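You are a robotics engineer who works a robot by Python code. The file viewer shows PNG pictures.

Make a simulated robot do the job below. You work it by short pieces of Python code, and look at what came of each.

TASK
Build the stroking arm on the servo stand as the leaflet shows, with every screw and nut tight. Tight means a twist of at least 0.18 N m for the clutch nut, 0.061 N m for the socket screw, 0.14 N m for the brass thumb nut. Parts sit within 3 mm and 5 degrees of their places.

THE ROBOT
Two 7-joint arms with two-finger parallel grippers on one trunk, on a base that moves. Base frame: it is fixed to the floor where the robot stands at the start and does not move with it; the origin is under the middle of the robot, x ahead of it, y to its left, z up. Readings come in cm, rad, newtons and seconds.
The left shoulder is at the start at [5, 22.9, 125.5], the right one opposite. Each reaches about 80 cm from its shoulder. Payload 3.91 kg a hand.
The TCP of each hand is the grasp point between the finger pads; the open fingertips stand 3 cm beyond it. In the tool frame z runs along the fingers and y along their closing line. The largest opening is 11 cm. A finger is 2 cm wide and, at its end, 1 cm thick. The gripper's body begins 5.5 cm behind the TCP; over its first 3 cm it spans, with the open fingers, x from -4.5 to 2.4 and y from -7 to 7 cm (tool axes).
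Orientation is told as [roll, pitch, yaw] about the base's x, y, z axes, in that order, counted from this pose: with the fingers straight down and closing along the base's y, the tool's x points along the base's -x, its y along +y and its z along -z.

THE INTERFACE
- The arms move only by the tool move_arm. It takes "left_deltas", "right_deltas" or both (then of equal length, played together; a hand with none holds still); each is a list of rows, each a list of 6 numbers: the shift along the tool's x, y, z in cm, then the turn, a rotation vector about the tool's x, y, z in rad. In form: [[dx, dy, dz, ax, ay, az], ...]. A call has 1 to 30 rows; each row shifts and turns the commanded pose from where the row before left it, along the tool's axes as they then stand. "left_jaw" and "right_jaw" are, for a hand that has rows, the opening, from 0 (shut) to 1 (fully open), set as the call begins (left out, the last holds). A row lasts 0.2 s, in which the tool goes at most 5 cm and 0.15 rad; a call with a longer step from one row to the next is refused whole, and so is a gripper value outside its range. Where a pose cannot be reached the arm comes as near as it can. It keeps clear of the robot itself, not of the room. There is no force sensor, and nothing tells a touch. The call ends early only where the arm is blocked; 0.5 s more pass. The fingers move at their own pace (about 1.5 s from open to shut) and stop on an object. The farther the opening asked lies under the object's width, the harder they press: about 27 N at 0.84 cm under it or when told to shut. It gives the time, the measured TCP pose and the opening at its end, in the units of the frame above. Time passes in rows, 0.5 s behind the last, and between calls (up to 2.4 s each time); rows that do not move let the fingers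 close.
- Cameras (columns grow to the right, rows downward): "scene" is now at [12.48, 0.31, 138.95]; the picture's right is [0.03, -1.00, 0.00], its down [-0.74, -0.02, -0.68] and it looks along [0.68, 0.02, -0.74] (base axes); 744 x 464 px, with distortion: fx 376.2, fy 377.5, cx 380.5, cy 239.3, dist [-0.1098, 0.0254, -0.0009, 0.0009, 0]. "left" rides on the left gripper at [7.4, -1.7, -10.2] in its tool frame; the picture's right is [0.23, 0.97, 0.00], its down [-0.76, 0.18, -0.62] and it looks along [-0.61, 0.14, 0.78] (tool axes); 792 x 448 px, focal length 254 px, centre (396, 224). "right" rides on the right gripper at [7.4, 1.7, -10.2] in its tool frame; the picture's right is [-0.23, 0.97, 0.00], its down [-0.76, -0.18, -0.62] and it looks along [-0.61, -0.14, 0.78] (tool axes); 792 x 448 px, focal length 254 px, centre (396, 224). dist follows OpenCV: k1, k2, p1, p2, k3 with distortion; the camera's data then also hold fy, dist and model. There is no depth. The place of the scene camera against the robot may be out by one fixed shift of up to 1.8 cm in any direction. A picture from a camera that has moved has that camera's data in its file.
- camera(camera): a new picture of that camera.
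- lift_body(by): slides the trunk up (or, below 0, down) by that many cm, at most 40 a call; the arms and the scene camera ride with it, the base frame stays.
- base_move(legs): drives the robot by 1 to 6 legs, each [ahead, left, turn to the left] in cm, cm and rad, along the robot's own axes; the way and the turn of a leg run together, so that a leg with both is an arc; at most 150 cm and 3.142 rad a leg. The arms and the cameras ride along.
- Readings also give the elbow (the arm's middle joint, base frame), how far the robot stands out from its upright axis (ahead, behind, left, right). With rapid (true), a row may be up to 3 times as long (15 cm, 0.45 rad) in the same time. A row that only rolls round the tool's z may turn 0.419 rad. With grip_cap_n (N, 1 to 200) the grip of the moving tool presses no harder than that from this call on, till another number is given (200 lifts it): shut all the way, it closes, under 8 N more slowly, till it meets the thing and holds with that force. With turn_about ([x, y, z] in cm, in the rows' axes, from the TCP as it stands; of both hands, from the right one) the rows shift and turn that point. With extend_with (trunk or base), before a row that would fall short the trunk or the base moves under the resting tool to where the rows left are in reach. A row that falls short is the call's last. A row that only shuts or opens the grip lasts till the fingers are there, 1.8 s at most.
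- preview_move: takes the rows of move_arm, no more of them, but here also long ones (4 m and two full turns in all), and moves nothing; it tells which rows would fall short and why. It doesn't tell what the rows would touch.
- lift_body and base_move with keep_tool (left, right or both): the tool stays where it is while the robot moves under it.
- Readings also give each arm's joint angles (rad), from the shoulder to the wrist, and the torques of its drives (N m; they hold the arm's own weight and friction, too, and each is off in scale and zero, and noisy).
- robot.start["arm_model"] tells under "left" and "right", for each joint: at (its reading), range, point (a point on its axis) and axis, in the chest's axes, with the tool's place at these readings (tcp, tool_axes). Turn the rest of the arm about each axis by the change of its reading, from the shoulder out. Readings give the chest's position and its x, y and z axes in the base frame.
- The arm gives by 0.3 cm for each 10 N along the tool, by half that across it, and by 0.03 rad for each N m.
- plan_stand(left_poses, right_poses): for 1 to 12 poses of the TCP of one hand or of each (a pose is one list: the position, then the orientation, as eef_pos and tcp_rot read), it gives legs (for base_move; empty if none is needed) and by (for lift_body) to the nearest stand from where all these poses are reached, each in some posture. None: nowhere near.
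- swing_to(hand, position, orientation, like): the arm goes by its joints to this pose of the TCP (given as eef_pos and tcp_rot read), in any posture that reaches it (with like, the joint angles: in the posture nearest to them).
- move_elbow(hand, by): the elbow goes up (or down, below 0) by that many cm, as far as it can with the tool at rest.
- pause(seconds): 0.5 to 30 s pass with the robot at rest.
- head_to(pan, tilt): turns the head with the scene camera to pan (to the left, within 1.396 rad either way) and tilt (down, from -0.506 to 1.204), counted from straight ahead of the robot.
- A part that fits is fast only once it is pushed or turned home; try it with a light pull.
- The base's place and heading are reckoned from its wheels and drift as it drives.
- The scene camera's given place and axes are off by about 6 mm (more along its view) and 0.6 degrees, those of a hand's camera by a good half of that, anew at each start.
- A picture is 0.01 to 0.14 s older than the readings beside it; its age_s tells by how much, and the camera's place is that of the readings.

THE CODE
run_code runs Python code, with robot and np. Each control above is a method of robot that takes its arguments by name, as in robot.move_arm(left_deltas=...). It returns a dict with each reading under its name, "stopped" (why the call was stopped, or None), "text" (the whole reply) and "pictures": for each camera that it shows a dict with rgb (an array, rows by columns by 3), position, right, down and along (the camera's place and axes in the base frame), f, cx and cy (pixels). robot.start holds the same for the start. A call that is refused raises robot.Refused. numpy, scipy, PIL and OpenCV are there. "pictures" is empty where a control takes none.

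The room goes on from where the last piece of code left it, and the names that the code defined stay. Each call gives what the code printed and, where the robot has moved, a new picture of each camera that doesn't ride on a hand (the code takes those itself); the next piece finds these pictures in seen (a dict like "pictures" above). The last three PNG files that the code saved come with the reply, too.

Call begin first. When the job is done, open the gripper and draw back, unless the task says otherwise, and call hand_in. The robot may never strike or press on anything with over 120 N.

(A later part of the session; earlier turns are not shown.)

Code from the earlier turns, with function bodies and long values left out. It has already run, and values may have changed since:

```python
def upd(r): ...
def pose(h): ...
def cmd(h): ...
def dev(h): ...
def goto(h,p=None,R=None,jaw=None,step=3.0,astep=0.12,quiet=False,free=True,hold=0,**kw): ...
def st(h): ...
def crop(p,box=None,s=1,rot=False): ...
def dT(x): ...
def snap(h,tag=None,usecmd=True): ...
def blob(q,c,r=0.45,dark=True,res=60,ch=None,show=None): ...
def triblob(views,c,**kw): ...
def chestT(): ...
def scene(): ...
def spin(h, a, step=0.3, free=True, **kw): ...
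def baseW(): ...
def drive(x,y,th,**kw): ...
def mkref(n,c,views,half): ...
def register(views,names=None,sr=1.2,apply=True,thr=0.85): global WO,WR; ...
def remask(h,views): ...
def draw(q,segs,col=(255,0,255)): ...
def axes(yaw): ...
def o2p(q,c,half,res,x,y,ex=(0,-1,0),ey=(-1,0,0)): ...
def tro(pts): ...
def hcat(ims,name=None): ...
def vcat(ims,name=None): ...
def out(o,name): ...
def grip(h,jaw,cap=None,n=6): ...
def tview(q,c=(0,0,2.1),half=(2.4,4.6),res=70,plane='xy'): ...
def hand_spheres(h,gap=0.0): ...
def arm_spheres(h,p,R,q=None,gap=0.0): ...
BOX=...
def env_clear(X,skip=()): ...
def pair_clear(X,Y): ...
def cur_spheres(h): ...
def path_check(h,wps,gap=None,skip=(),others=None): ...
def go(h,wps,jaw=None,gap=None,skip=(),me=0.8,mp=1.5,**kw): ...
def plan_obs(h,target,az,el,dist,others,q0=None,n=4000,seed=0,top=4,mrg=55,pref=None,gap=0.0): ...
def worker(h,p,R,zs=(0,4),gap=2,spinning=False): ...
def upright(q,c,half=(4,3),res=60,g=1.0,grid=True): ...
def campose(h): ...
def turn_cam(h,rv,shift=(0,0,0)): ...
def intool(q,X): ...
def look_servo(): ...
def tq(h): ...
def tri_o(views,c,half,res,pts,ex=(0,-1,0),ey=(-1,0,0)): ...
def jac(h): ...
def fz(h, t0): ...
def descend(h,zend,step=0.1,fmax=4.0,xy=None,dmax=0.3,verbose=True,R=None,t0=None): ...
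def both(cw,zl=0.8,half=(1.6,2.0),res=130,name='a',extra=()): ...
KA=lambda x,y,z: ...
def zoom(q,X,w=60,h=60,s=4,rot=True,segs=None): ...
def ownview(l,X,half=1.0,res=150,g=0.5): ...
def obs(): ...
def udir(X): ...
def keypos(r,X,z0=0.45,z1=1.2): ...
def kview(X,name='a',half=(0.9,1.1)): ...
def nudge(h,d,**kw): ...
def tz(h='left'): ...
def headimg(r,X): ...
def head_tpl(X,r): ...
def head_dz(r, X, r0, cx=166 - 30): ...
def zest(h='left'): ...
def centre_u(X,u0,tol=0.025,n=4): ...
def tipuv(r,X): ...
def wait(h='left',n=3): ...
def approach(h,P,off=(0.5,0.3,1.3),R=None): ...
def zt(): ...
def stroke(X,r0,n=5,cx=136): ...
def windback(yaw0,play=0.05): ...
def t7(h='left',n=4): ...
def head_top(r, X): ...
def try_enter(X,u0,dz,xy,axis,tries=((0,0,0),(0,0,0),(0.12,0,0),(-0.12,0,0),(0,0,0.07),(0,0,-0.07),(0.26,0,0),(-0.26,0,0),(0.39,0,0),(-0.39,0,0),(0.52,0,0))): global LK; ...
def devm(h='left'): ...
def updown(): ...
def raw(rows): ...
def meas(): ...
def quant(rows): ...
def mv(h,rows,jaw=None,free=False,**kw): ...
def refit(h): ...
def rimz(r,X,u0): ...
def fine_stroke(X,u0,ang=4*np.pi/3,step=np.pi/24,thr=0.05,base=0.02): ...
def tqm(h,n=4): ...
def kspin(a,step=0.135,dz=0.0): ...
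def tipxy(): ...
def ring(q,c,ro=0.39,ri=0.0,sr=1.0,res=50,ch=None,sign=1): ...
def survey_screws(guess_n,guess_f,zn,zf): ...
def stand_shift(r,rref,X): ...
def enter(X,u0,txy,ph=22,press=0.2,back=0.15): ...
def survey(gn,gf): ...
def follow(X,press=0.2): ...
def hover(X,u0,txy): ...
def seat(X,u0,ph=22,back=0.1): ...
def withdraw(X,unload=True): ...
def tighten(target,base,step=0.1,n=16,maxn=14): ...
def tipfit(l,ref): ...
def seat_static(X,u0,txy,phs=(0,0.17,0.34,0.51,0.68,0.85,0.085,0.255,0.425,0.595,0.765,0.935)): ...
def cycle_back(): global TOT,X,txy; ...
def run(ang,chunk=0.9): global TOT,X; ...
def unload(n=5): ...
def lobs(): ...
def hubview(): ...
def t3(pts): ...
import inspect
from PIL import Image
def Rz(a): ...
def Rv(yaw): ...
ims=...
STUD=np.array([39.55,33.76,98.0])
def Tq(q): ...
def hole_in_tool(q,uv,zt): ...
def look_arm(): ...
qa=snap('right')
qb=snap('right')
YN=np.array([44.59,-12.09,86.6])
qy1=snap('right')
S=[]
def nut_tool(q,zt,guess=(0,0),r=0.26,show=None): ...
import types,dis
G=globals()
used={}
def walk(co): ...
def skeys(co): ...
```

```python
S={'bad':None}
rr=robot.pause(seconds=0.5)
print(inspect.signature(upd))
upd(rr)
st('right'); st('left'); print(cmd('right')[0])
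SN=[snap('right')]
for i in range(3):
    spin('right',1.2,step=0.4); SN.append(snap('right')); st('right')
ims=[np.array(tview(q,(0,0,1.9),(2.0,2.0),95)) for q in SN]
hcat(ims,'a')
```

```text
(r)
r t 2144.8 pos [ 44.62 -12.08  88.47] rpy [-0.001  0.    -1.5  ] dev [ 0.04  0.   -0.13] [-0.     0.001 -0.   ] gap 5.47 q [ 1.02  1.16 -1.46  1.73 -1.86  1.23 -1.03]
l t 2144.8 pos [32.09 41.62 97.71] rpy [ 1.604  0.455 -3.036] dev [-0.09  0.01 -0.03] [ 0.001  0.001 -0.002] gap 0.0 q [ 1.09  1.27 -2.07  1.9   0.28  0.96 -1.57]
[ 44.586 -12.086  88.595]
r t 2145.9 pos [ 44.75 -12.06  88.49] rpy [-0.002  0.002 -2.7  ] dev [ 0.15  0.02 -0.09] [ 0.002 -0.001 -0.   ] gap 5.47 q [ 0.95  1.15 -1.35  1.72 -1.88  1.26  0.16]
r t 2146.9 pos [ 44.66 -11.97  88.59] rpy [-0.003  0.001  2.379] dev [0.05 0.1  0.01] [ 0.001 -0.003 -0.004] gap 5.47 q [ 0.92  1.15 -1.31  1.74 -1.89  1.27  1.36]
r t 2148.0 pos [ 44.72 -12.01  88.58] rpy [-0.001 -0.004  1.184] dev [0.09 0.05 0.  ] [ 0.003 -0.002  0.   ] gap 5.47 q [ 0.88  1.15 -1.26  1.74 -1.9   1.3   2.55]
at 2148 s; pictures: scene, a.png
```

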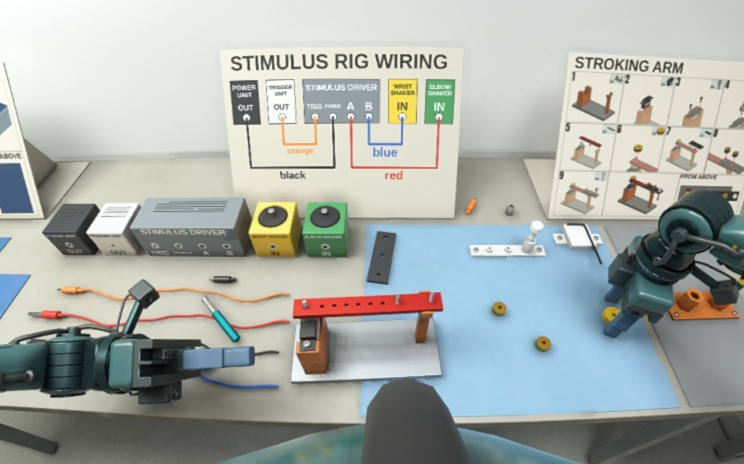

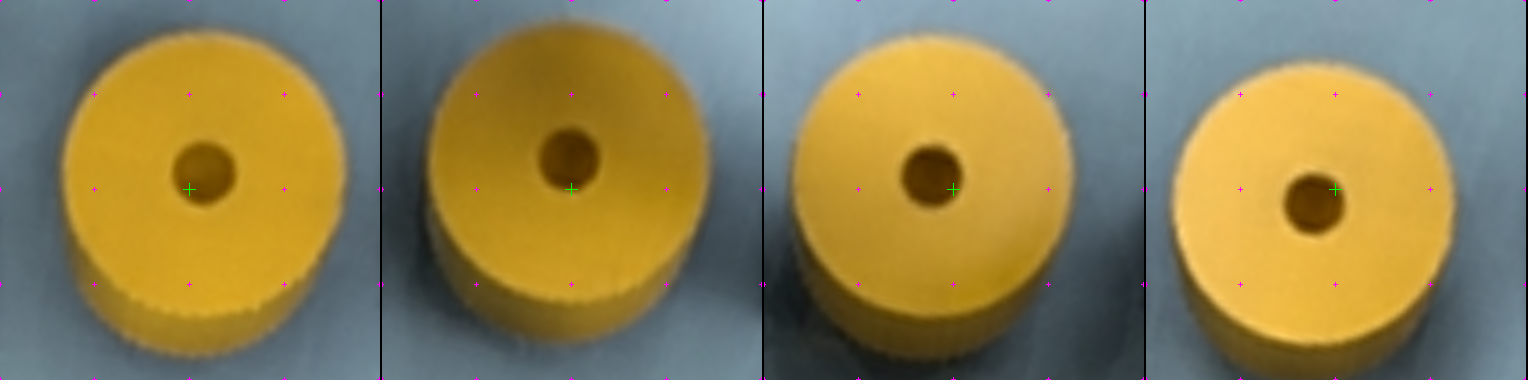

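```python
r=triblob(SN,np.array([44.6,-12.2,86.6]),r=0.5)
print(r)
for q in SN:
    print(intool(q,r[0] if isinstance(r,tuple) else r))
```

```text
(array([ 44.453, -12.164,  86.766]), [0.004, 0.069, 0.055, 0.02], array([0.64, 0.62, 0.62, 0.62]))
[-0.102 -0.138  1.779]
[-0.287 -0.021  1.772]
[-0.042  0.244  1.85 ]
[0.188 0.214 1.823]
at 2148 s; pictures: none, as the robot has not moved
```

```python
YN=np.array([44.453,-12.164,86.766])
spin('right',-3.6,step=0.4)
def nut_off(q,ztop,r=0.5):
    p,R=Tq(q)
    c=np.array([p[0],p[1],ztop])
    b=blob(q,c,r=r)
    return b
goto('right',np.array([YN[0],YN[1],88.6]),Rv(-1.5),step=0.2)
q=snap('right')
print(blob(q,YN,r=0.5))
Image.fromarray(np.array(tview(q,(0,0,Tq(q)[0][2]-YN[2]),(2.0,3.0),110))).save('a.png')
```

```text
r t 2150.9 pos [ 44.48 -12.23  88.59] rpy [ 0.001  0.    -1.495] dev [ 0.02 -0.07 -0.01] [-0.    -0.001  0.004] gap 5.47 q [ 1.03  1.16 -1.46  1.74 -1.86  1.23 -1.03]
(array([ 44.472, -12.232,  86.766]), np.float64(0.636920926064355))
at 2151 s; pictures: scene, a.png
```

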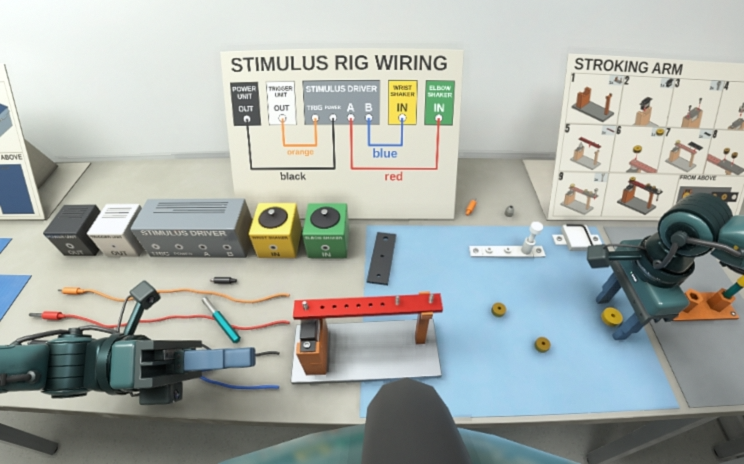

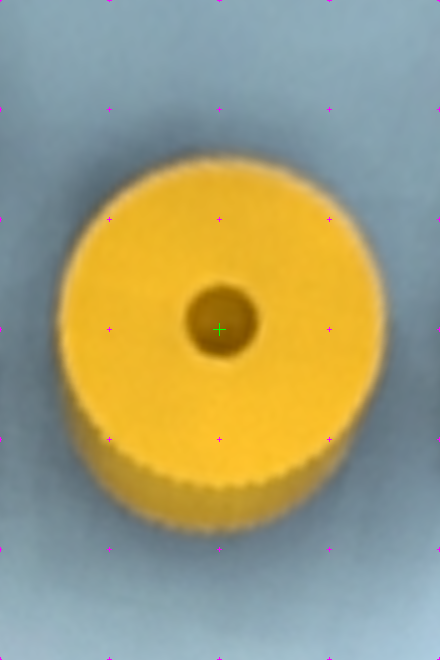

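```python
nudge('right',[0,-0.09,0])
q0=snap('right')
grip('right',0.0,None,8)
q1=snap('right')
zg=Tq(q1)[0][2]
goto('right',cmd('right')[0]+[0,0,3],step=1)
q2=snap('right')
ZT=zg-YN[2]; print(ZT)
hcat([np.array(tview(q,(0,0,ZT),(2.2,2.2),110)) for q in (q0,q1,q2)],'a')
for q in (q0,q1,q2):
    p,R=Tq(q); b=blob(q,p+R@np.array([0,0,ZT]),r=0.5); print(intool(q,b[0]),b[1])
```

```text
r t 2153.5 pos [ 44.51 -12.22  88.69] rpy [ 0.002  0.001 -1.498] dev [0.06 0.03 0.09] [ 0.001 -0.002  0.001] gap 2.81 q [ 1.03  1.17 -1.46  1.74 -1.86  1.23 -1.03]
r t 2155.1 pos [ 44.48 -12.14  91.49] rpy [ 0.002  0.001 -1.498] dev [ 0.02  0.11 -0.11] [ 0.001 -0.002  0.001] gap 2.81 q [ 1.07  1.2  -1.43  1.79 -1.83  1.3  -1.03]
1.9172561358283247
[-0.06  -0.008  1.917] 0.6394148613541238
[0.007 0.04  1.917] 0.6376146643443544
[0.008 0.039 1.917] 0.6351136601625932
at 2155 s; pictures: scene, a.png
```

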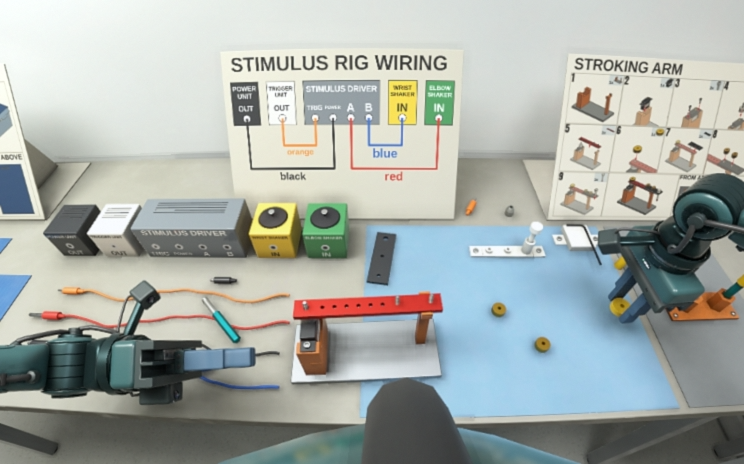

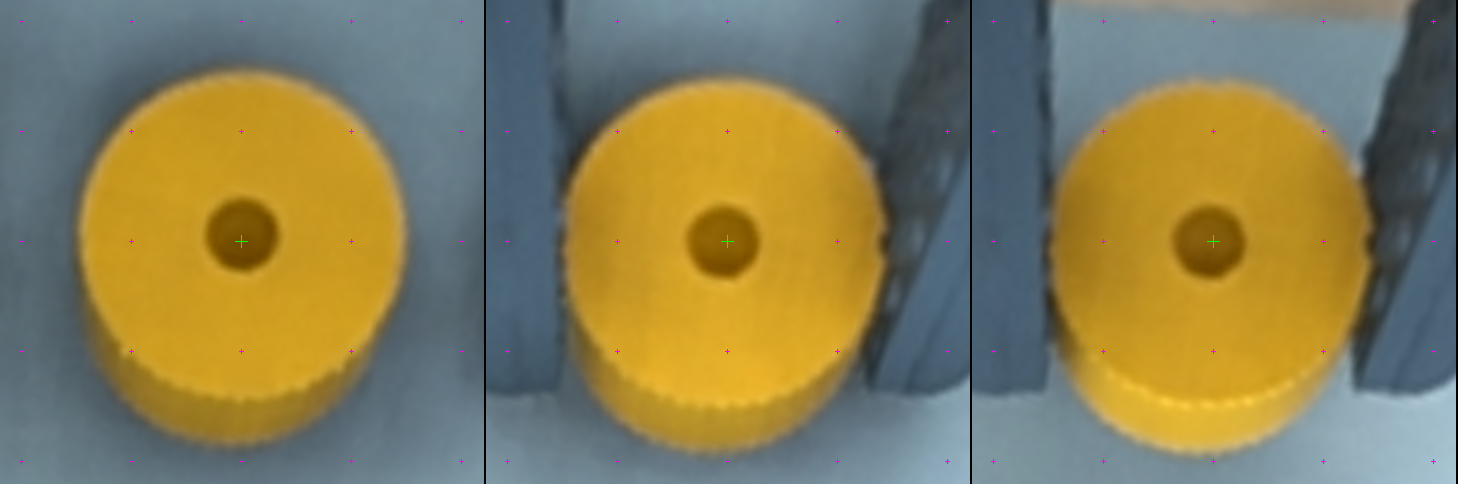

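```python
BOX['arm']=([38.2,16.8,96],[41.9,35.4,98.5])
go('right',[(np.array([44.5,-10,106.]),Rv(-1.5)),(np.array([41,20,107.]),Rv(-1.5)),(np.array([STUD[0],STUD[1],104.5]),Rv(-1.5))])
PN=np.array([STUD[0],STUD[1],101.9])
approach('right',PN)
def look_nut(X,zc=98.3,half=(3.0,2.0),res=112):
    q=snap('right'); l=snap('left')
    b=upright(l,np.array([X[0],X[1],zc]),half,res,g=0.5)
    return q,l,np.array(b)
q,l,b=look_nut(STUD)
st('right')
hcat([b,q['rgb']],'a')
```

```text
env 2.9 arm | other arm 6.8 | ik 0.00 q [ 1.39 -0.03 -1.45  1.6  -1.75  1.7  -0.04] | every row is in reach
r t 2160.8 pos [ 39.54  33.81 104.45] rpy [ 0.002  0.001 -1.498] dev [-0.01  0.04 -0.05] [ 0.001 -0.002  0.002] gap 2.81 q [ 1.4  -0.04 -1.46  1.59 -1.75  1.69 -0.04]
r t 2163.5 pos [ 39.61  33.77 101.75] rpy [ 0.001 -0.003 -1.496] dev [ 0.06  0.01 -0.15] [-0.003 -0.001  0.004] gap 2.81 q [ 1.36 -0.03 -1.5   1.58 -1.78  1.65 -0.04]
at 2164 s; pictures: scene, a.png
```

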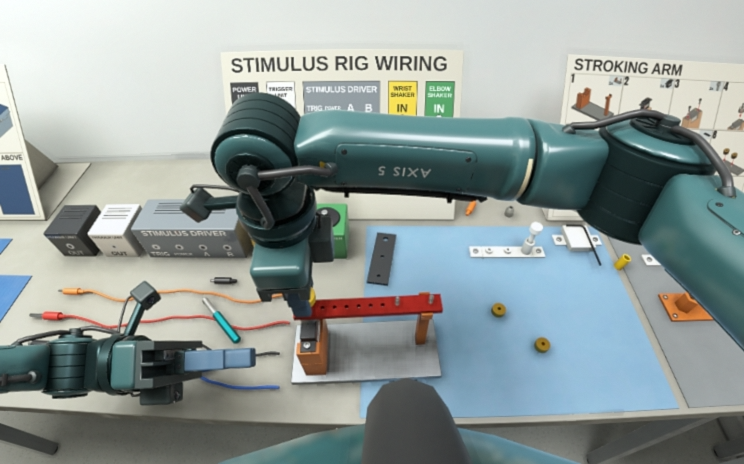

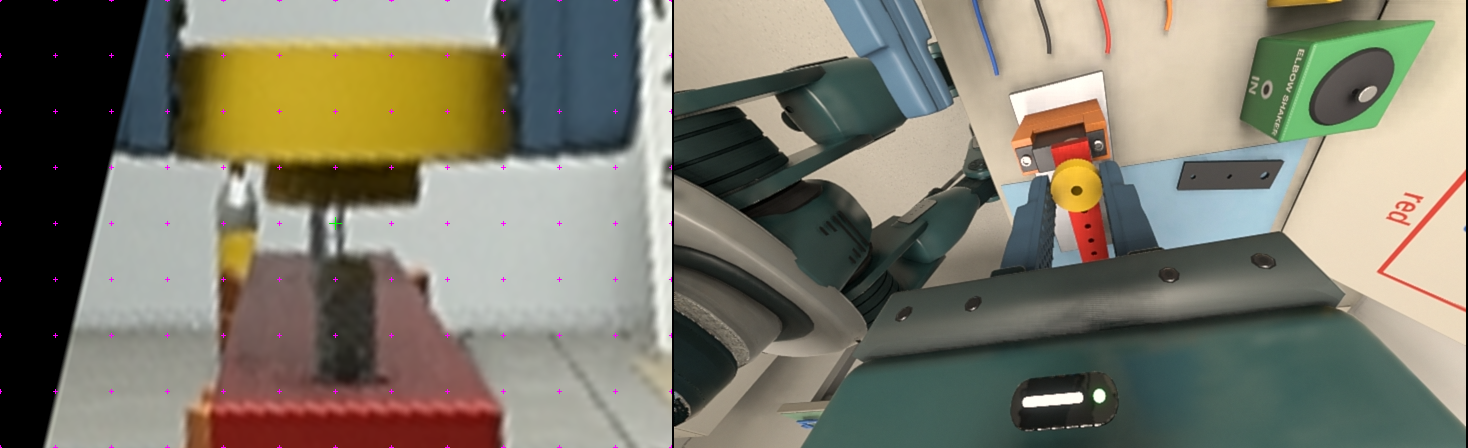

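```python
print(path_check('right',[(PN,Rv(-0.1)),(PN,Rv(1.25))]))
ims=[]
for i in range(2):
    spin('right',-1.38,step=0.35); st('right')
    q,l,b=look_nut(STUD,half=(2.2,1.6),res=140); ims.append(b)
s=scene()
vcat([hcat(ims),np.array(crop(s,(270,270,370,350),8))],'a')
```

```text
env 0.3 arm | other arm 5.6 | ik 0.00 q [ 1.46 -0.02 -1.6   1.59 -1.68  1.54 -2.78] | every row is in reach
(np.float64(0.2580141666439232), np.float64(5.567075518925351), True)
r t 2164.7 pos [ 39.59  33.77 101.78] rpy [ 0.003  0.003 -0.124] dev [ 0.03 -0.   -0.1 ] [ 0.003  0.003 -0.004] gap 2.81 q [ 1.43 -0.02 -1.57  1.58 -1.71  1.57 -1.41]
r t 2165.9 pos [ 39.65  33.75 101.74] rpy [0.005 0.002 1.26 ] dev [ 0.08 -0.03 -0.12] [ 0.     0.005 -0.   ] gap 2.81 q [ 1.47 -0.03 -1.6   1.58 -1.67  1.54 -2.79]
at 2166 s; pictures: scene, a.png
```

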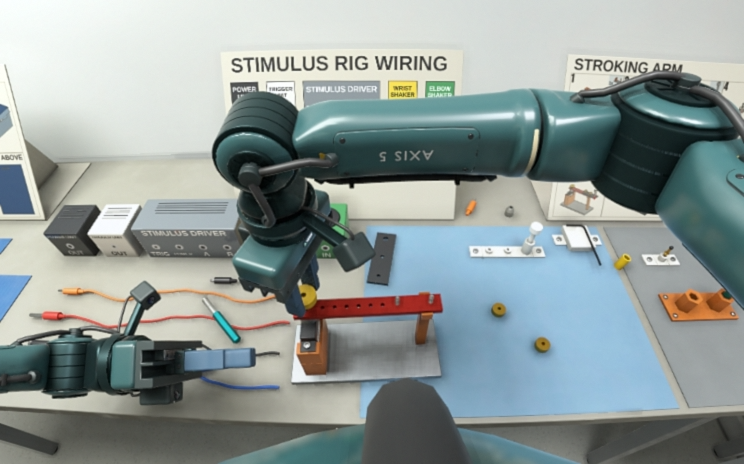

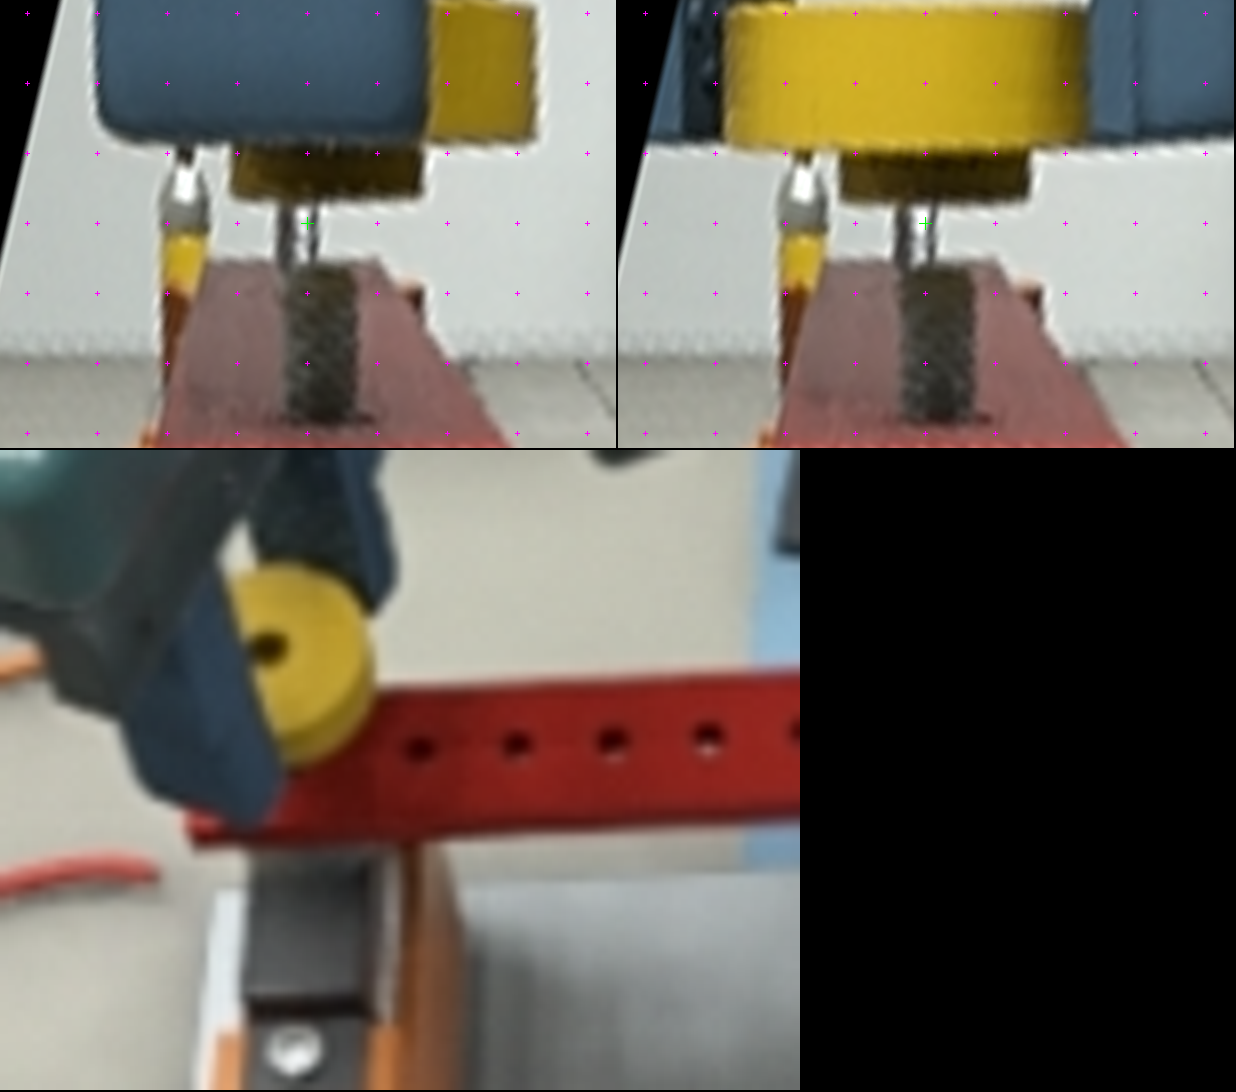

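```python
print(pose('right')[0],cmd('right')[0])
descend('right',100.9,step=0.08,fmax=3.0)
q,l,b=look_nut(STUD,zc=98.0,half=(2.2,1.6),res=140)
st('right')
hcat([b,q['rgb']],'a')
```

```text
[ 39.645  33.75  101.74 ] [ 39.566  33.778 101.865]
descend [(101.78, 101.75, -0.0), (101.7, 101.71, 0.4), (101.62, 101.58, 0.1), (101.54, 101.42, 1.2), (101.46, 101.41, 0.1), (101.38, 101.5, 0.3), (101.3, 101.37, 1.5), (101.22, 101.36, 0.2), (101.14, 101.32, 5.0)]
r t 2169.4 pos [ 39.6   33.77 101.32] rpy [0.003 0.003 1.255] dev [ 0.03 -0.    0.18] [-0.001  0.003 -0.005] gap 2.81 q [ 1.46 -0.03 -1.61  1.57 -1.68  1.53 -2.79]
at 2169 s; pictures: scene, a.png
```

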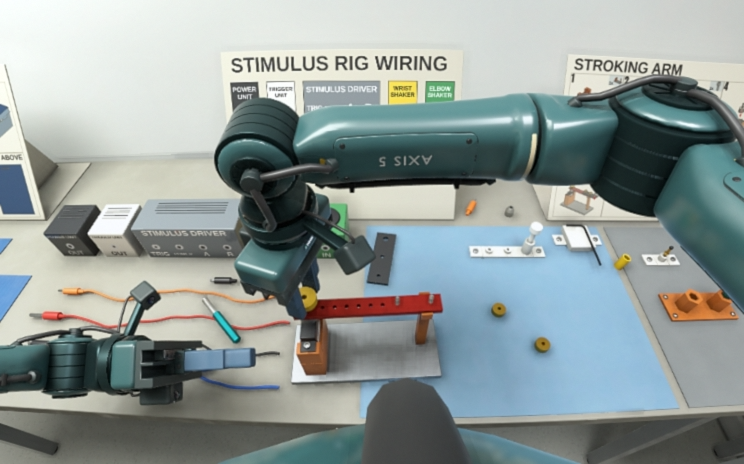

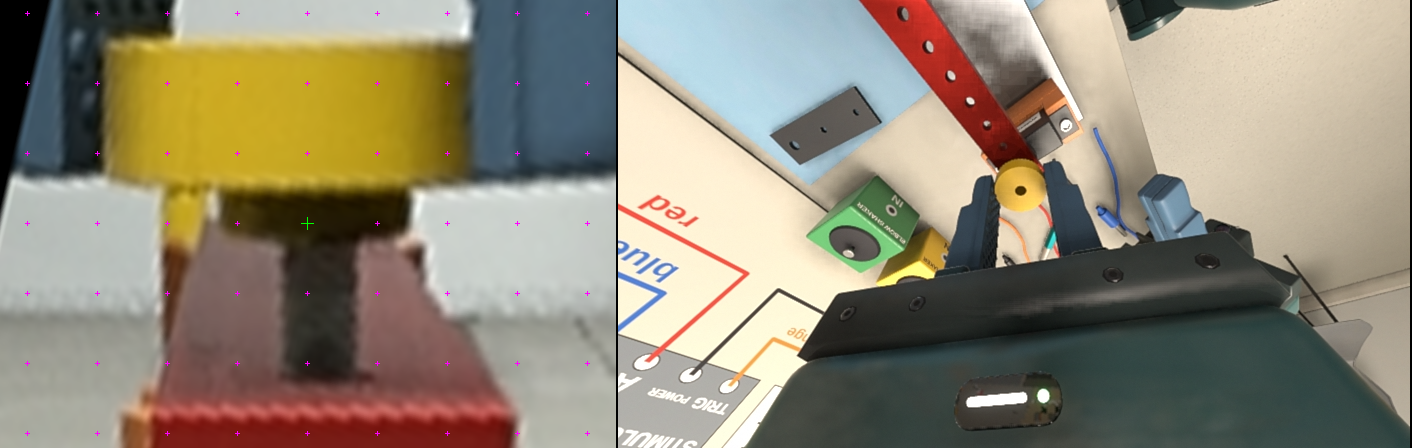

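```python
import dis
def nut_top(l,X,zc,col='y',half=(1.7,1.4)):
    res=100
    im=np.array(upright(l,np.array([X[0],X[1],zc]),half,res,grid=False)).astype(float)
    return im
def hspin(h,a,dz=0.0,step=0.35,**kw):
    n=max(1,int(np.ceil(abs(a)/step)))
    d=round(dz/n,2)
    rows=[[0,0,0,0,0,a/n] for i in range(n)]
    k=int(round(abs(dz)/0.01))
    for j in range(k): rows[int((j+0.5)*n/k)][2]+=0.01*np.sign(dz)
    return mv(h,rows,free=True,**kw)
t0r=tqm('right',4)
print(t0r)
ims=[]
for i in range(4):
    hspin('right',1.39,0.02)
    p=pose('right')[0]
    print(i,np.round(p,2),'cmdz',round(cmd('right')[0][2],2),'fz',round(fz('right',t0r),1),'t7',round(t7('right',4),3),'q7',S['last']['right_joint angles'][6])
    q,l,b=look_nut(STUD,zc=98.0,half=(1.9,1.7),res=100); ims.append(b)
hcat(ims,'a')
```

```text
[10.938  0.63   7.557  0.5   -0.13   0.52  -0.065]
0 [ 39.64  33.85 101.15] cmdz 101.13 fz -3.5 t7 -0.02 q7 -1.407
1 [ 39.64  33.84 101.12] cmdz 101.1 fz -2.5 t7 -0.037 q7 -0.031
2 [ 39.62  33.84 101.14] cmdz 101.1 fz -1.5 t7 -0.033 q7 1.328
3 [ 39.61  33.89 101.14] cmdz 101.09 fz -1.9 t7 -0.088 q7 2.714
at 2182 s; pictures: scene, a.png
```

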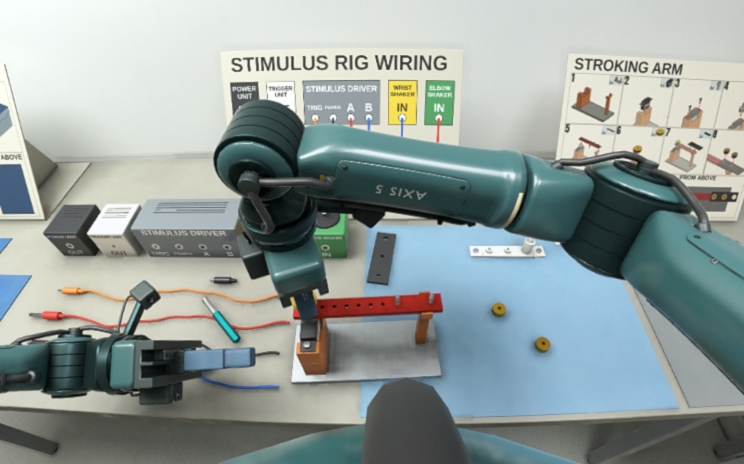

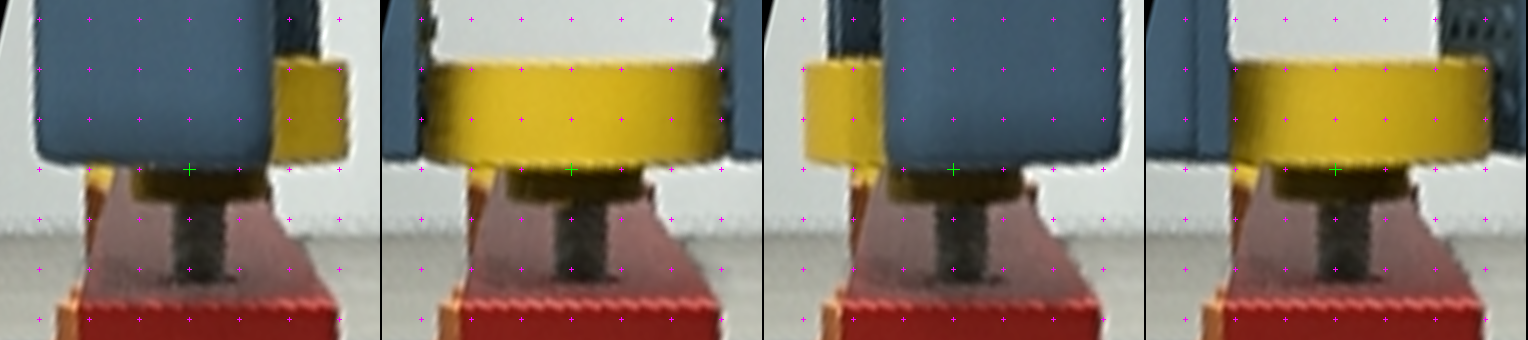

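```python
descend('right',100.85,step=0.06,fmax=4.0)
q,l,b1=look_nut(STUD,zc=98.0,half=(1.9,1.7),res=140)
zc=pose('right')[0][2]
goto('right',np.array([cmd('right')[0][0],cmd('right')[0][1],zc]),step=0.2)
grip('right',0.36,None,4)
q,l,b2=look_nut(STUD,zc=98.0,half=(1.9,1.7),res=140)
hcat([b1,b2],'a')
```

```text
descend [(101.03, 101.05, -0.0), (100.97, 100.98, 0.1), (100.91, 100.96, -0.3), (100.85, 100.95, 2.2)]
r t 2184.1 pos [ 39.58  33.91 100.93] rpy [0.004 0.001 1.981] dev [-0.01  0.1  -0.01] [-0.003  0.003 -0.003] gap 2.81 q [ 1.23 -0.04 -1.4   1.58 -1.91  1.75  2.72]
r t 2185.3 pos [ 39.59  33.87 100.93] rpy [0.006 0.001 1.981] dev [ 0.    0.06 -0.01] [-0.003  0.004 -0.003] gap 3.91 q [ 1.23 -0.04 -1.4   1.58 -1.91  1.75  2.72]
at 2185 s; pictures: scene, a.png
```

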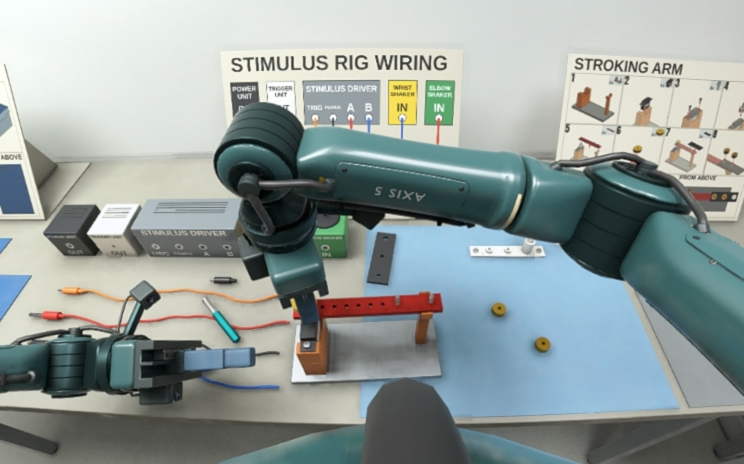

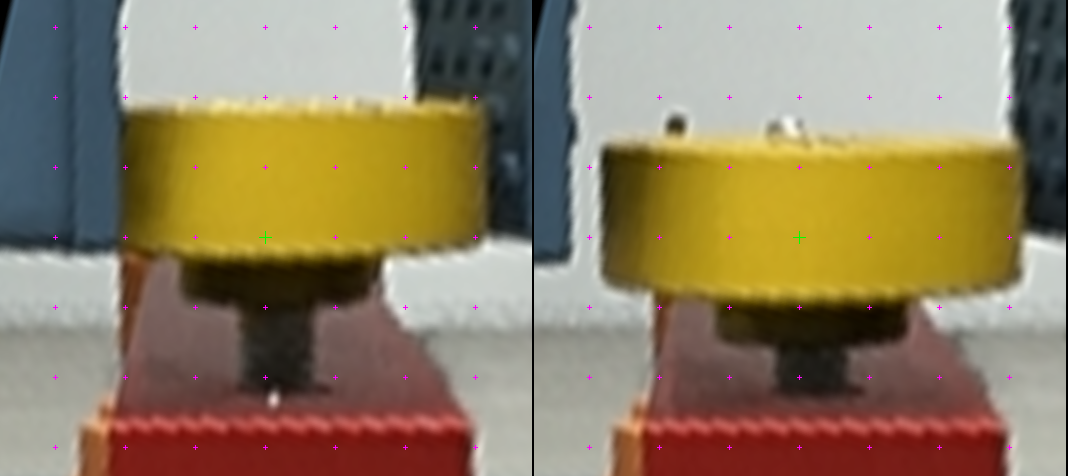

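```python
def q7(h): return S['last'][h+'_joint angles'][6]
def nut_meas(l,X,zc,r=1.5):
    res=100
    im=np.array(upright(l,np.array([X[0],X[1],zc]),(2.2,1.5),res,grid=False)).astype(float)
    yel=(im[...,0]-im[...,2])*(im[...,1]>0.6*im[...,0])
    H,W=yel.shape
    col=yel[:,W//2-30:W//2+50].mean(1)
    m=col.max(); idx=np.where(col>0.5*m)[0]
    top=zc+(H/2-idx[0])/res; bot=zc+(H/2-idx[-1]-1)/res
    return round(top,3),round(bot,3)
hspin('right',-(q7('right')+2.8),0.3,step=0.41)
st('right')
l=snap('left'); print(nut_meas(l,STUD,98.0))
q=snap('right'); p,R=Tq(q); b=blob(q,np.array([p[0],p[1],98.7]),r=0.5); print(intool(q,b[0]),b)
t0r=tqm('right',5); print(t0r)
hcat([np.array(tview(q,(0,0,p[2]-98.7),(2.2,2.2),100)),np.array(upright(l,np.array([STUD[0],STUD[1],98.0]),(3,2.2),100,g=0.5))],'a')
```

```text
r t 2188.5 pos [ 39.68  33.83 100.51] rpy [0.    0.    1.224] dev [ 0.09  0.   -0.12] [ 0.    -0.001  0.003] gap 3.91 q [ 1.49 -0.03 -1.66  1.58 -1.65  1.48 -2.75]
(np.float64(98.71), np.float64(97.55))
[-0.158  0.131  1.903] (array([39.593, 33.977, 98.7  ]), np.float64(0.6117114966155301))
[11.832  0.304  8.298  0.422 -0.01   0.262 -0.026]
at 2191 s; pictures: scene, a.png
```

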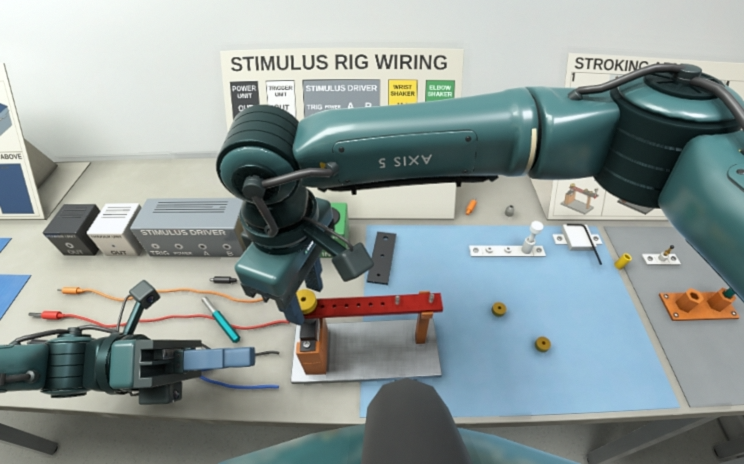

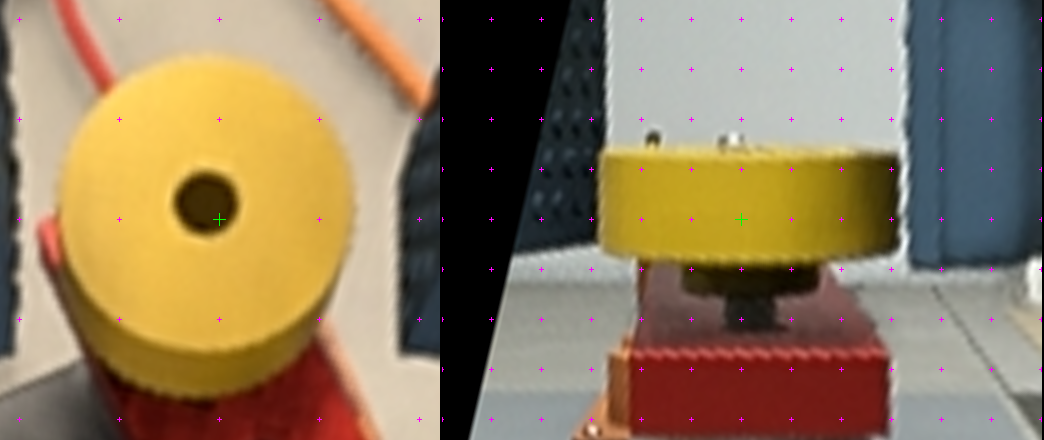

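```python
nudge('right',[-0.04,0.1,0])
def nut_cycle(h,X,zc,press=0.12,pitch=0.08,seg=0.92,lim=0.08,openj=0.36,qs=-2.8,qe=2.85,base=-0.04,n7=3,meas=None):
    if q7(h)>qs+0.3:
        hspin(h,-(q7(h)-qs),0,step=0.41)
    t0=tqm(h,3)
    grip(h,0.0,None,5)
    if press>0: mv(h,[[0,0,press,0,0,0]],free=True)
    log=[]; tot=0; hit=False
    while q7(h)<qe-0.25:
        a=min(seg,qe-q7(h))
        hspin(h,a,round(pitch*a/6.28,2)); tot+=a
        tt=t7(h,n7)-base
        log.append((round(q7(h),2),round(pose(h)[0][2],2),round(fz(h,t0),1),round(tt,3)))
        if abs(tt)>lim: hit=True; break
    print(log, 'xy',np.round(pose(h)[0][:2],2))
    if hit: return True
    if press>0: mv(h,[[0,0,-press,0,0,0]],free=True)
    grip(h,openj,None,3)
    return False
hit=nut_cycle('right',STUD,98.0)
l=snap('left'); print(nut_meas(l,STUD,98.0))
q=snap('right'); p,R=Tq(q)
hcat([np.array(tview(q,(0,0,p[2]-98.65),(2.2,2.2),100)),np.array(upright(l,np.array([STUD[0],STUD[1],98.0]),(3,2.2),100,g=0.5))],'a')
```

```text
r t 2193.3 pos [ 39.57  33.99 100.68] rpy [0.001 0.001 1.22 ] dev [0.02 0.07 0.05] [-0.001  0.001 -0.001] gap 2.92 q [ 1.49 -0.03 -1.66  1.57 -1.65  1.48 -2.74]
[(-1.82, np.float64(100.66), 2.8, 0.02), (-0.9, np.float64(100.65), 2.9, 0.047), (0.01, np.float64(100.61), 2.9, 0.043), (0.92, np.float64(100.6), 0.0, -0.003), (1.82, np.float64(100.59), 2.3, 0.007), (2.72, np.float64(100.57), 0.6, 0.0)] xy [39.48 33.91]
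r t 2208.5 pos [ 39.6   33.9  100.65] rpy [-0.001  0.003  1.982] dev [ 0.04 -0.03  0.02] [-0.002 -0.004 -0.003] gap 4.0 q [ 1.24 -0.04 -1.42  1.58 -1.9   1.74  2.73]
(np.float64(98.6), np.float64(97.43))
at 2209 s; pictures: scene, a.png
```

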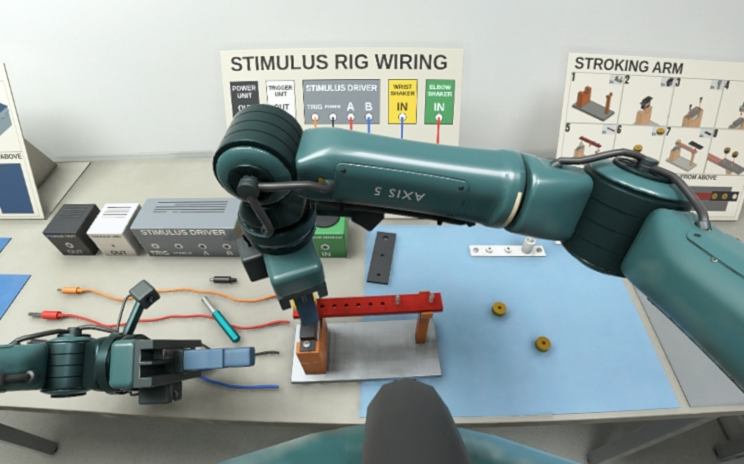

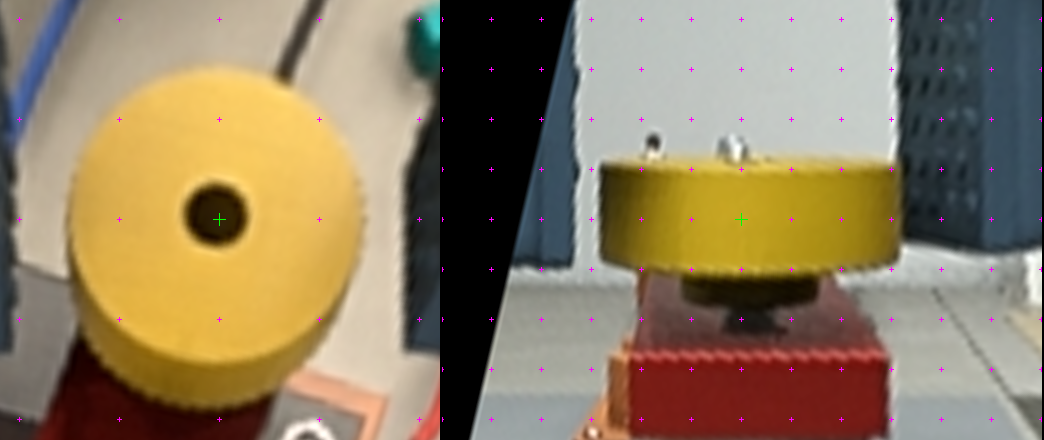

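```python
for i in range(2):
    hit=nut_cycle('right',STUD,98.0,pitch=0.11,press=0.1,base=-0.03,lim=0.09)
    l=snap('left'); print(hit,nut_meas(l,STUD,98.0))
    if hit: break
q=snap('right'); p,R=Tq(q)
hcat([np.array(tview(q,(0,0,p[2]-98.45),(2.2,2.2),100)),np.array(upright(l,np.array([STUD[0],STUD[1],97.5]),(3,2.2),100,g=0.5))],'a')
```

```text
r t 2214.1 pos [ 39.61  33.88 100.62] rpy [-0.    -0.001  1.226] dev [ 0.05 -0.06 -0.02] [ 0.001 -0.002 -0.004] gap 2.84 q [ 1.49 -0.03 -1.67  1.58 -1.65  1.47 -2.75]
[(-1.84, np.float64(100.61), 2.7, 0.04), (-0.93, np.float64(100.55), 3.6, 0.06), (-0.01, np.float64(100.53), 3.7, 0.05), (0.91, np.float64(100.51), 2.8, 0.073), (1.81, np.float64(100.5), 3.6, 0.047), (2.71, np.float64(100.49), 3.3, 0.033)] xy [39.52 33.9 ]
r t 2228.1 pos [ 39.52  33.87 100.48] rpy [-0.003 -0.005  1.996] dev [ 0.01 -0.03 -0.09] [ 0.008 -0.     0.002] gap 3.93 q [ 1.24 -0.04 -1.41  1.58 -1.91  1.73  2.71]
False (np.float64(98.52), np.float64(97.34))
r t 2233.7 pos [ 39.52  33.88 100.51] rpy [0.003 0.001 1.222] dev [ 0.02 -0.01 -0.05] [ 0.002  0.004 -0.002] gap 2.88 q [ 1.5  -0.03 -1.67  1.58 -1.64  1.47 -2.74]
[(-1.83, np.float64(100.49), 3.3, 0.053), (-0.91, np.float64(100.47), 2.5, 0.05), (0.0, np.float64(100.45), 2.4, 0.027), (0.92, np.float64(100.46), 2.2, 0.01), (1.82, np.float64(100.44), 2.9, 0.04), (2.72, np.float64(100.43), 3.2, 0.023)] xy [39.41 33.79]
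r t 2247.4 pos [ 39.51  33.85 100.37] rpy [0.    0.002 1.984] dev [ 0.03 -0.02 -0.1 ] [ 0.001 -0.001 -0.003] gap 3.98 q [ 1.24 -0.04 -1.42  1.58 -1.9   1.73  2.72]
False (np.float64(98.44), np.float64(97.25))
at 2247 s; pictures: scene, a.png
```

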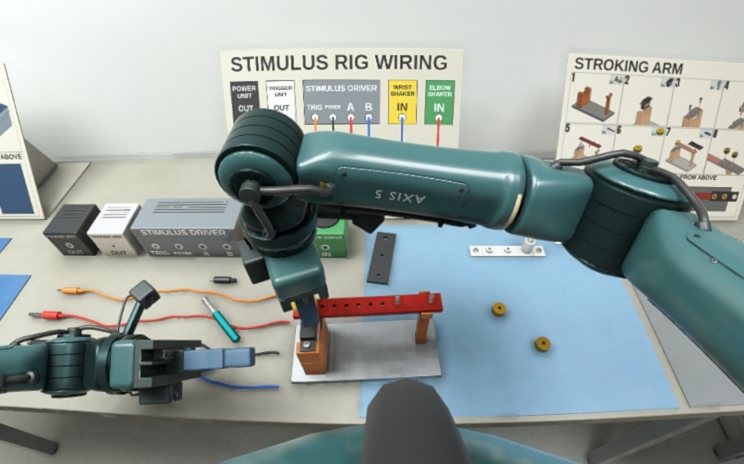

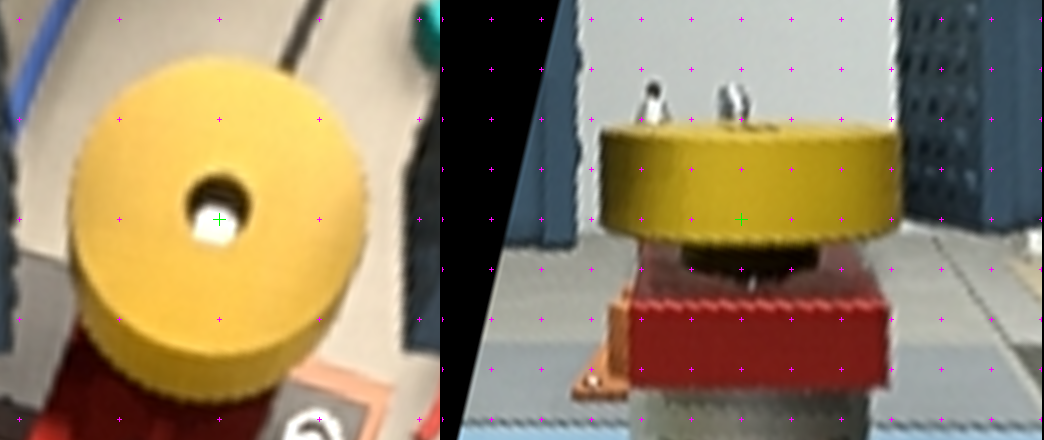

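```python
NX=np.array([39.55,33.92])
def recentre(h,xy,z):
    R=cmd(h)[1]; yaw=np.arctan2(-R[1,0],-R[0,0])
    goto(h,np.array([xy[0],xy[1],z]),Rv(yaw),quiet=True)
for i in range(2):
    l=snap('left'); top=nut_meas(l,STUD,98.0)[0]
    hspin('right',-(q7('right')+2.8),0,step=0.41)
    recentre('right',NX,top+1.95)
    hit=nut_cycle('right',STUD,98.0,pitch=0.1,press=0.08,base=0.01,lim=0.06,seg=0.5,n7=4)
    l=snap('left'); print(hit,nut_meas(l,STUD,98.0))
    if hit: break
q=snap('right'); p,R=Tq(q)
hcat([np.array(tview(q,(0,0,p[2]-98.35),(2.2,2.2),100)),np.array(upright(l,np.array([STUD[0],STUD[1],97.5]),(3,2.2),100,g=0.5))],'a')
```

```text
r t 2253.6 pos [ 39.6   34.01 100.3 ] rpy [ 0.004 -0.002  1.228] dev [ 0.03  0.09 -0.09] [0.003 0.003 0.001] gap 2.86 q [ 1.48 -0.04 -1.67  1.57 -1.65  1.47 -2.76]
[(-2.25, np.float64(100.29), 2.6, -0.01), (-1.76, np.float64(100.16), 3.0, 0.02), (-1.26, np.float64(100.31), 1.0, 0.005), (-0.76, np.float64(100.3), 1.3, 0.01), (-0.26, np.float64(100.23), 1.7, -0.01), (0.23, np.float64(100.22), 0.2, -0.013), (0.73, np.float64(100.26), 0.7, -0.018), (1.23, np.float64(100.09), 1.2, 0.007), (1.72, np.float64(100.08), 2.0, 0.003), (2.2, np.float64(100.22), 0.5, -0.018), (2.69, np.float64(100.21), 1.9, -0.022)] xy [39.49 33.92]
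r t 2280.3 pos [ 39.69  34.05 100.18] rpy [ 0.004 -0.004  2.015] dev [ 0.14  0.18 -0.08] [0.001 0.004 0.003] gap 3.93 q [ 1.23 -0.04 -1.42  1.57 -1.91  1.73  2.69]
False (np.float64(98.38), np.float64(97.18))
r t 2286.3 pos [ 39.47  33.9  100.16] rpy [0.003 0.    1.215] dev [-0.06 -0.02 -0.16] [ 0.001  0.003 -0.001] gap 2.9 q [ 1.5  -0.04 -1.68  1.57 -1.64  1.46 -2.74]
[(-2.24, np.float64(100.29), 4.6, 0.04), (-1.74, np.float64(100.28), 2.7, -0.0), (-1.25, np.float64(100.11), 4.0, -0.02), (-0.75, np.float64(100.1), 1.9, 0.032), (-0.25, np.float64(100.19), 1.0, 0.005), (0.25, np.float64(100.19), -0.9, 0.07)] xy [39.62 33.79]
True (np.float64(98.32), np.float64(97.1))
at 2301 s; pictures: scene, a.png
```

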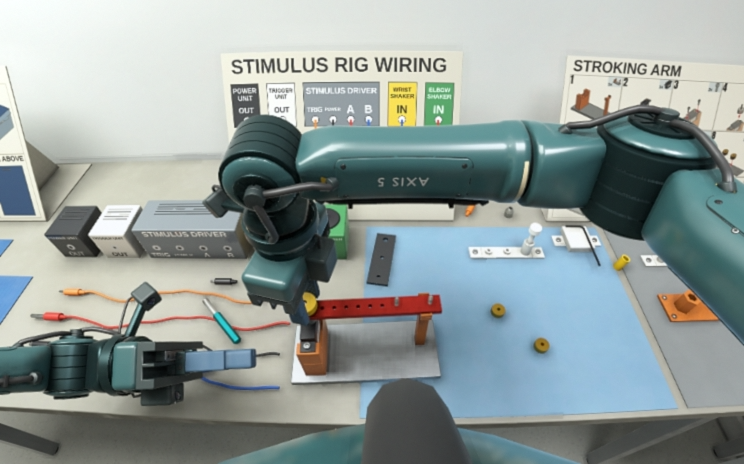

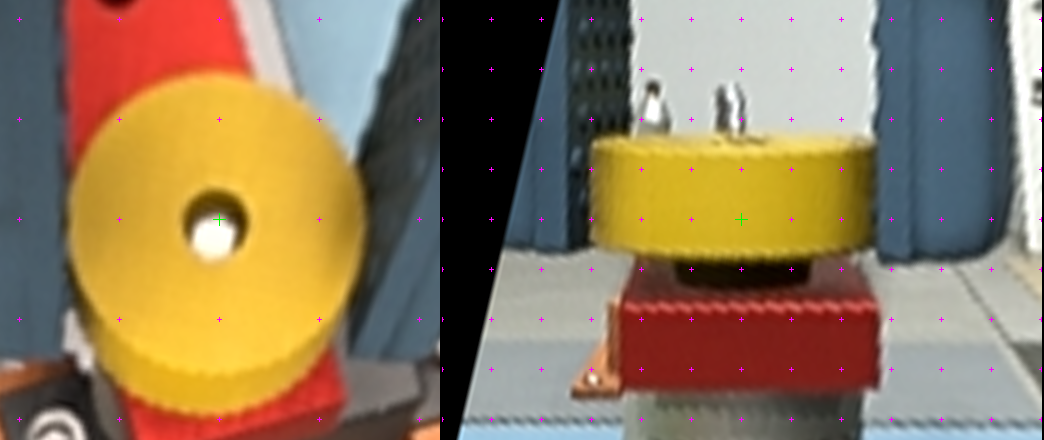

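```python
def farview(l): return np.array(upright(l,np.array([40.5,18.5,97.5]),(3,2),60,g=0.5))
l0=snap('left')
t0=tqm('right',4)
mv('right',[[0,0,0.1,0,0,0],[0,0,0.1,0,0,0]],free=True)
print('fz',fz('right',t0),dev('right'))
def tight_steps(h,target,step=0.15,nmax=8,n=8,qmax=2.9):
    out=[]
    for i in range(nmax):
        if q7(h)+step>qmax: break
        hspin(h,step,0)
        tt=t7(h,n); out.append((round(q7(h),3),round(tt,3)))
        if tt>target: break
    print(out); return out
out=tight_steps('right',0.14,step=0.15,nmax=6)
l=snap('left'); st('right')
hcat([farview(l0),farview(l),np.array(upright(l,np.array([STUD[0],STUD[1],97.5]),(3,2),60,g=0.5))],'a')
```

```text
fz 4.172609413148383 (array([ 0.068, -0.121,  0.216]), array([-0.001,  0.001, -0.003]))
[(0.393, 0.041), (0.545, 0.027), (0.696, 0.045), (0.845, 0.05), (0.988, 0.041), (1.138, 0.06)]
r t 2327.3 pos [ 39.39  33.95 100.22] rpy [ 0.004  0.001 -2.685] dev [-0.16  0.08  0.17] [-0.001 -0.002 -0.001] gap 2.9 q [ 1.34 -0.03 -1.54  1.57 -1.81  1.61  1.14]
Traceback (most recent call last):
  File "code172", line 16, in <module>
    hcat([farview(l0),farview(l),np.array(upright(l,np.array([STUD[0],STUD[1],97.5]),(3,2),60,g=0.5))],'a')
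    ~~~~^^^^^^^^^^^^^^^^^^^^^^^^^^^^^^^^^^^^^^^^^^^^^^^^^^^^^^^^^^^^^^^^^^^^^^^^^^^^^^^^^^^^^^^^^^^^^^^^^^^
  File "code37", line 4, in hcat
    if name: out(o,name)
             ~~~^^^^^^^^
TypeError: 'list' object is not callable
at 2327 s; pictures: scene
```

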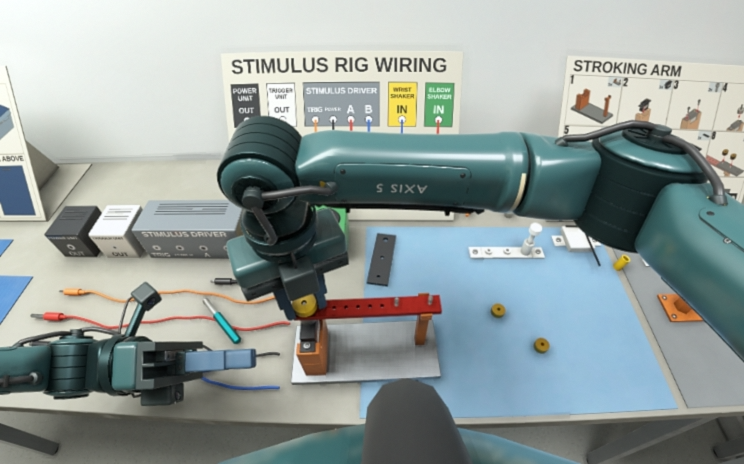

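```python
def out(im,name):
    im=im if isinstance(im,Image.Image) else Image.fromarray(np.asarray(im).astype(np.uint8))
    im.save(name+'.png')
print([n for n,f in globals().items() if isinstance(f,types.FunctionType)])
hcat([farview(l0),farview(l),np.array(upright(l,np.array([STUD[0],STUD[1],97.5]),(3,2),60,g=0.5))],'a')
```

```text
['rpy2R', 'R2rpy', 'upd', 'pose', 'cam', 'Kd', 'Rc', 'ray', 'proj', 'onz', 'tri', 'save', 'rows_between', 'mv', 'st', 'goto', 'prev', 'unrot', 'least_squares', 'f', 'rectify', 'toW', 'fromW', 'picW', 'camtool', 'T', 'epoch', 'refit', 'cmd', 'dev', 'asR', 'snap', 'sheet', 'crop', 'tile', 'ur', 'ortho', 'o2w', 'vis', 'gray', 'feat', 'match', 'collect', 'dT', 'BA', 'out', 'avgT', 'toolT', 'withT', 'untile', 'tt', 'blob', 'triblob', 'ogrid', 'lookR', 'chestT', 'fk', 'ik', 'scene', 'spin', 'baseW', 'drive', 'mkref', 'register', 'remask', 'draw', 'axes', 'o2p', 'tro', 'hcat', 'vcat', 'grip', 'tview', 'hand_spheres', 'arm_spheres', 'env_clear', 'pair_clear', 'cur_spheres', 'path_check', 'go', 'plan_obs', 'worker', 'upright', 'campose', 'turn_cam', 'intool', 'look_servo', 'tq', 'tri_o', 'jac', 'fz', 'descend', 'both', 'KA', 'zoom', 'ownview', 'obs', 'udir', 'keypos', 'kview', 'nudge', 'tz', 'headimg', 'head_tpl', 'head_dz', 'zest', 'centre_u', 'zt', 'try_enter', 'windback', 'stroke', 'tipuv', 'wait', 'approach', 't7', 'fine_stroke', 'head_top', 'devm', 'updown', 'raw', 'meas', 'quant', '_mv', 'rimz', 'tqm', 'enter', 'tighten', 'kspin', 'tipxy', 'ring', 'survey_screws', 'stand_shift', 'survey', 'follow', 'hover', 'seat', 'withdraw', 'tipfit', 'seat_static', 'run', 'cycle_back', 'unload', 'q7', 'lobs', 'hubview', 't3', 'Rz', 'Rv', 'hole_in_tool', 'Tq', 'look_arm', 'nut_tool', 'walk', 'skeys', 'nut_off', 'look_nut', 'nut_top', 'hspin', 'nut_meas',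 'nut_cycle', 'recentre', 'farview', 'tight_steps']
at 2327 s; pictures: a.png
```

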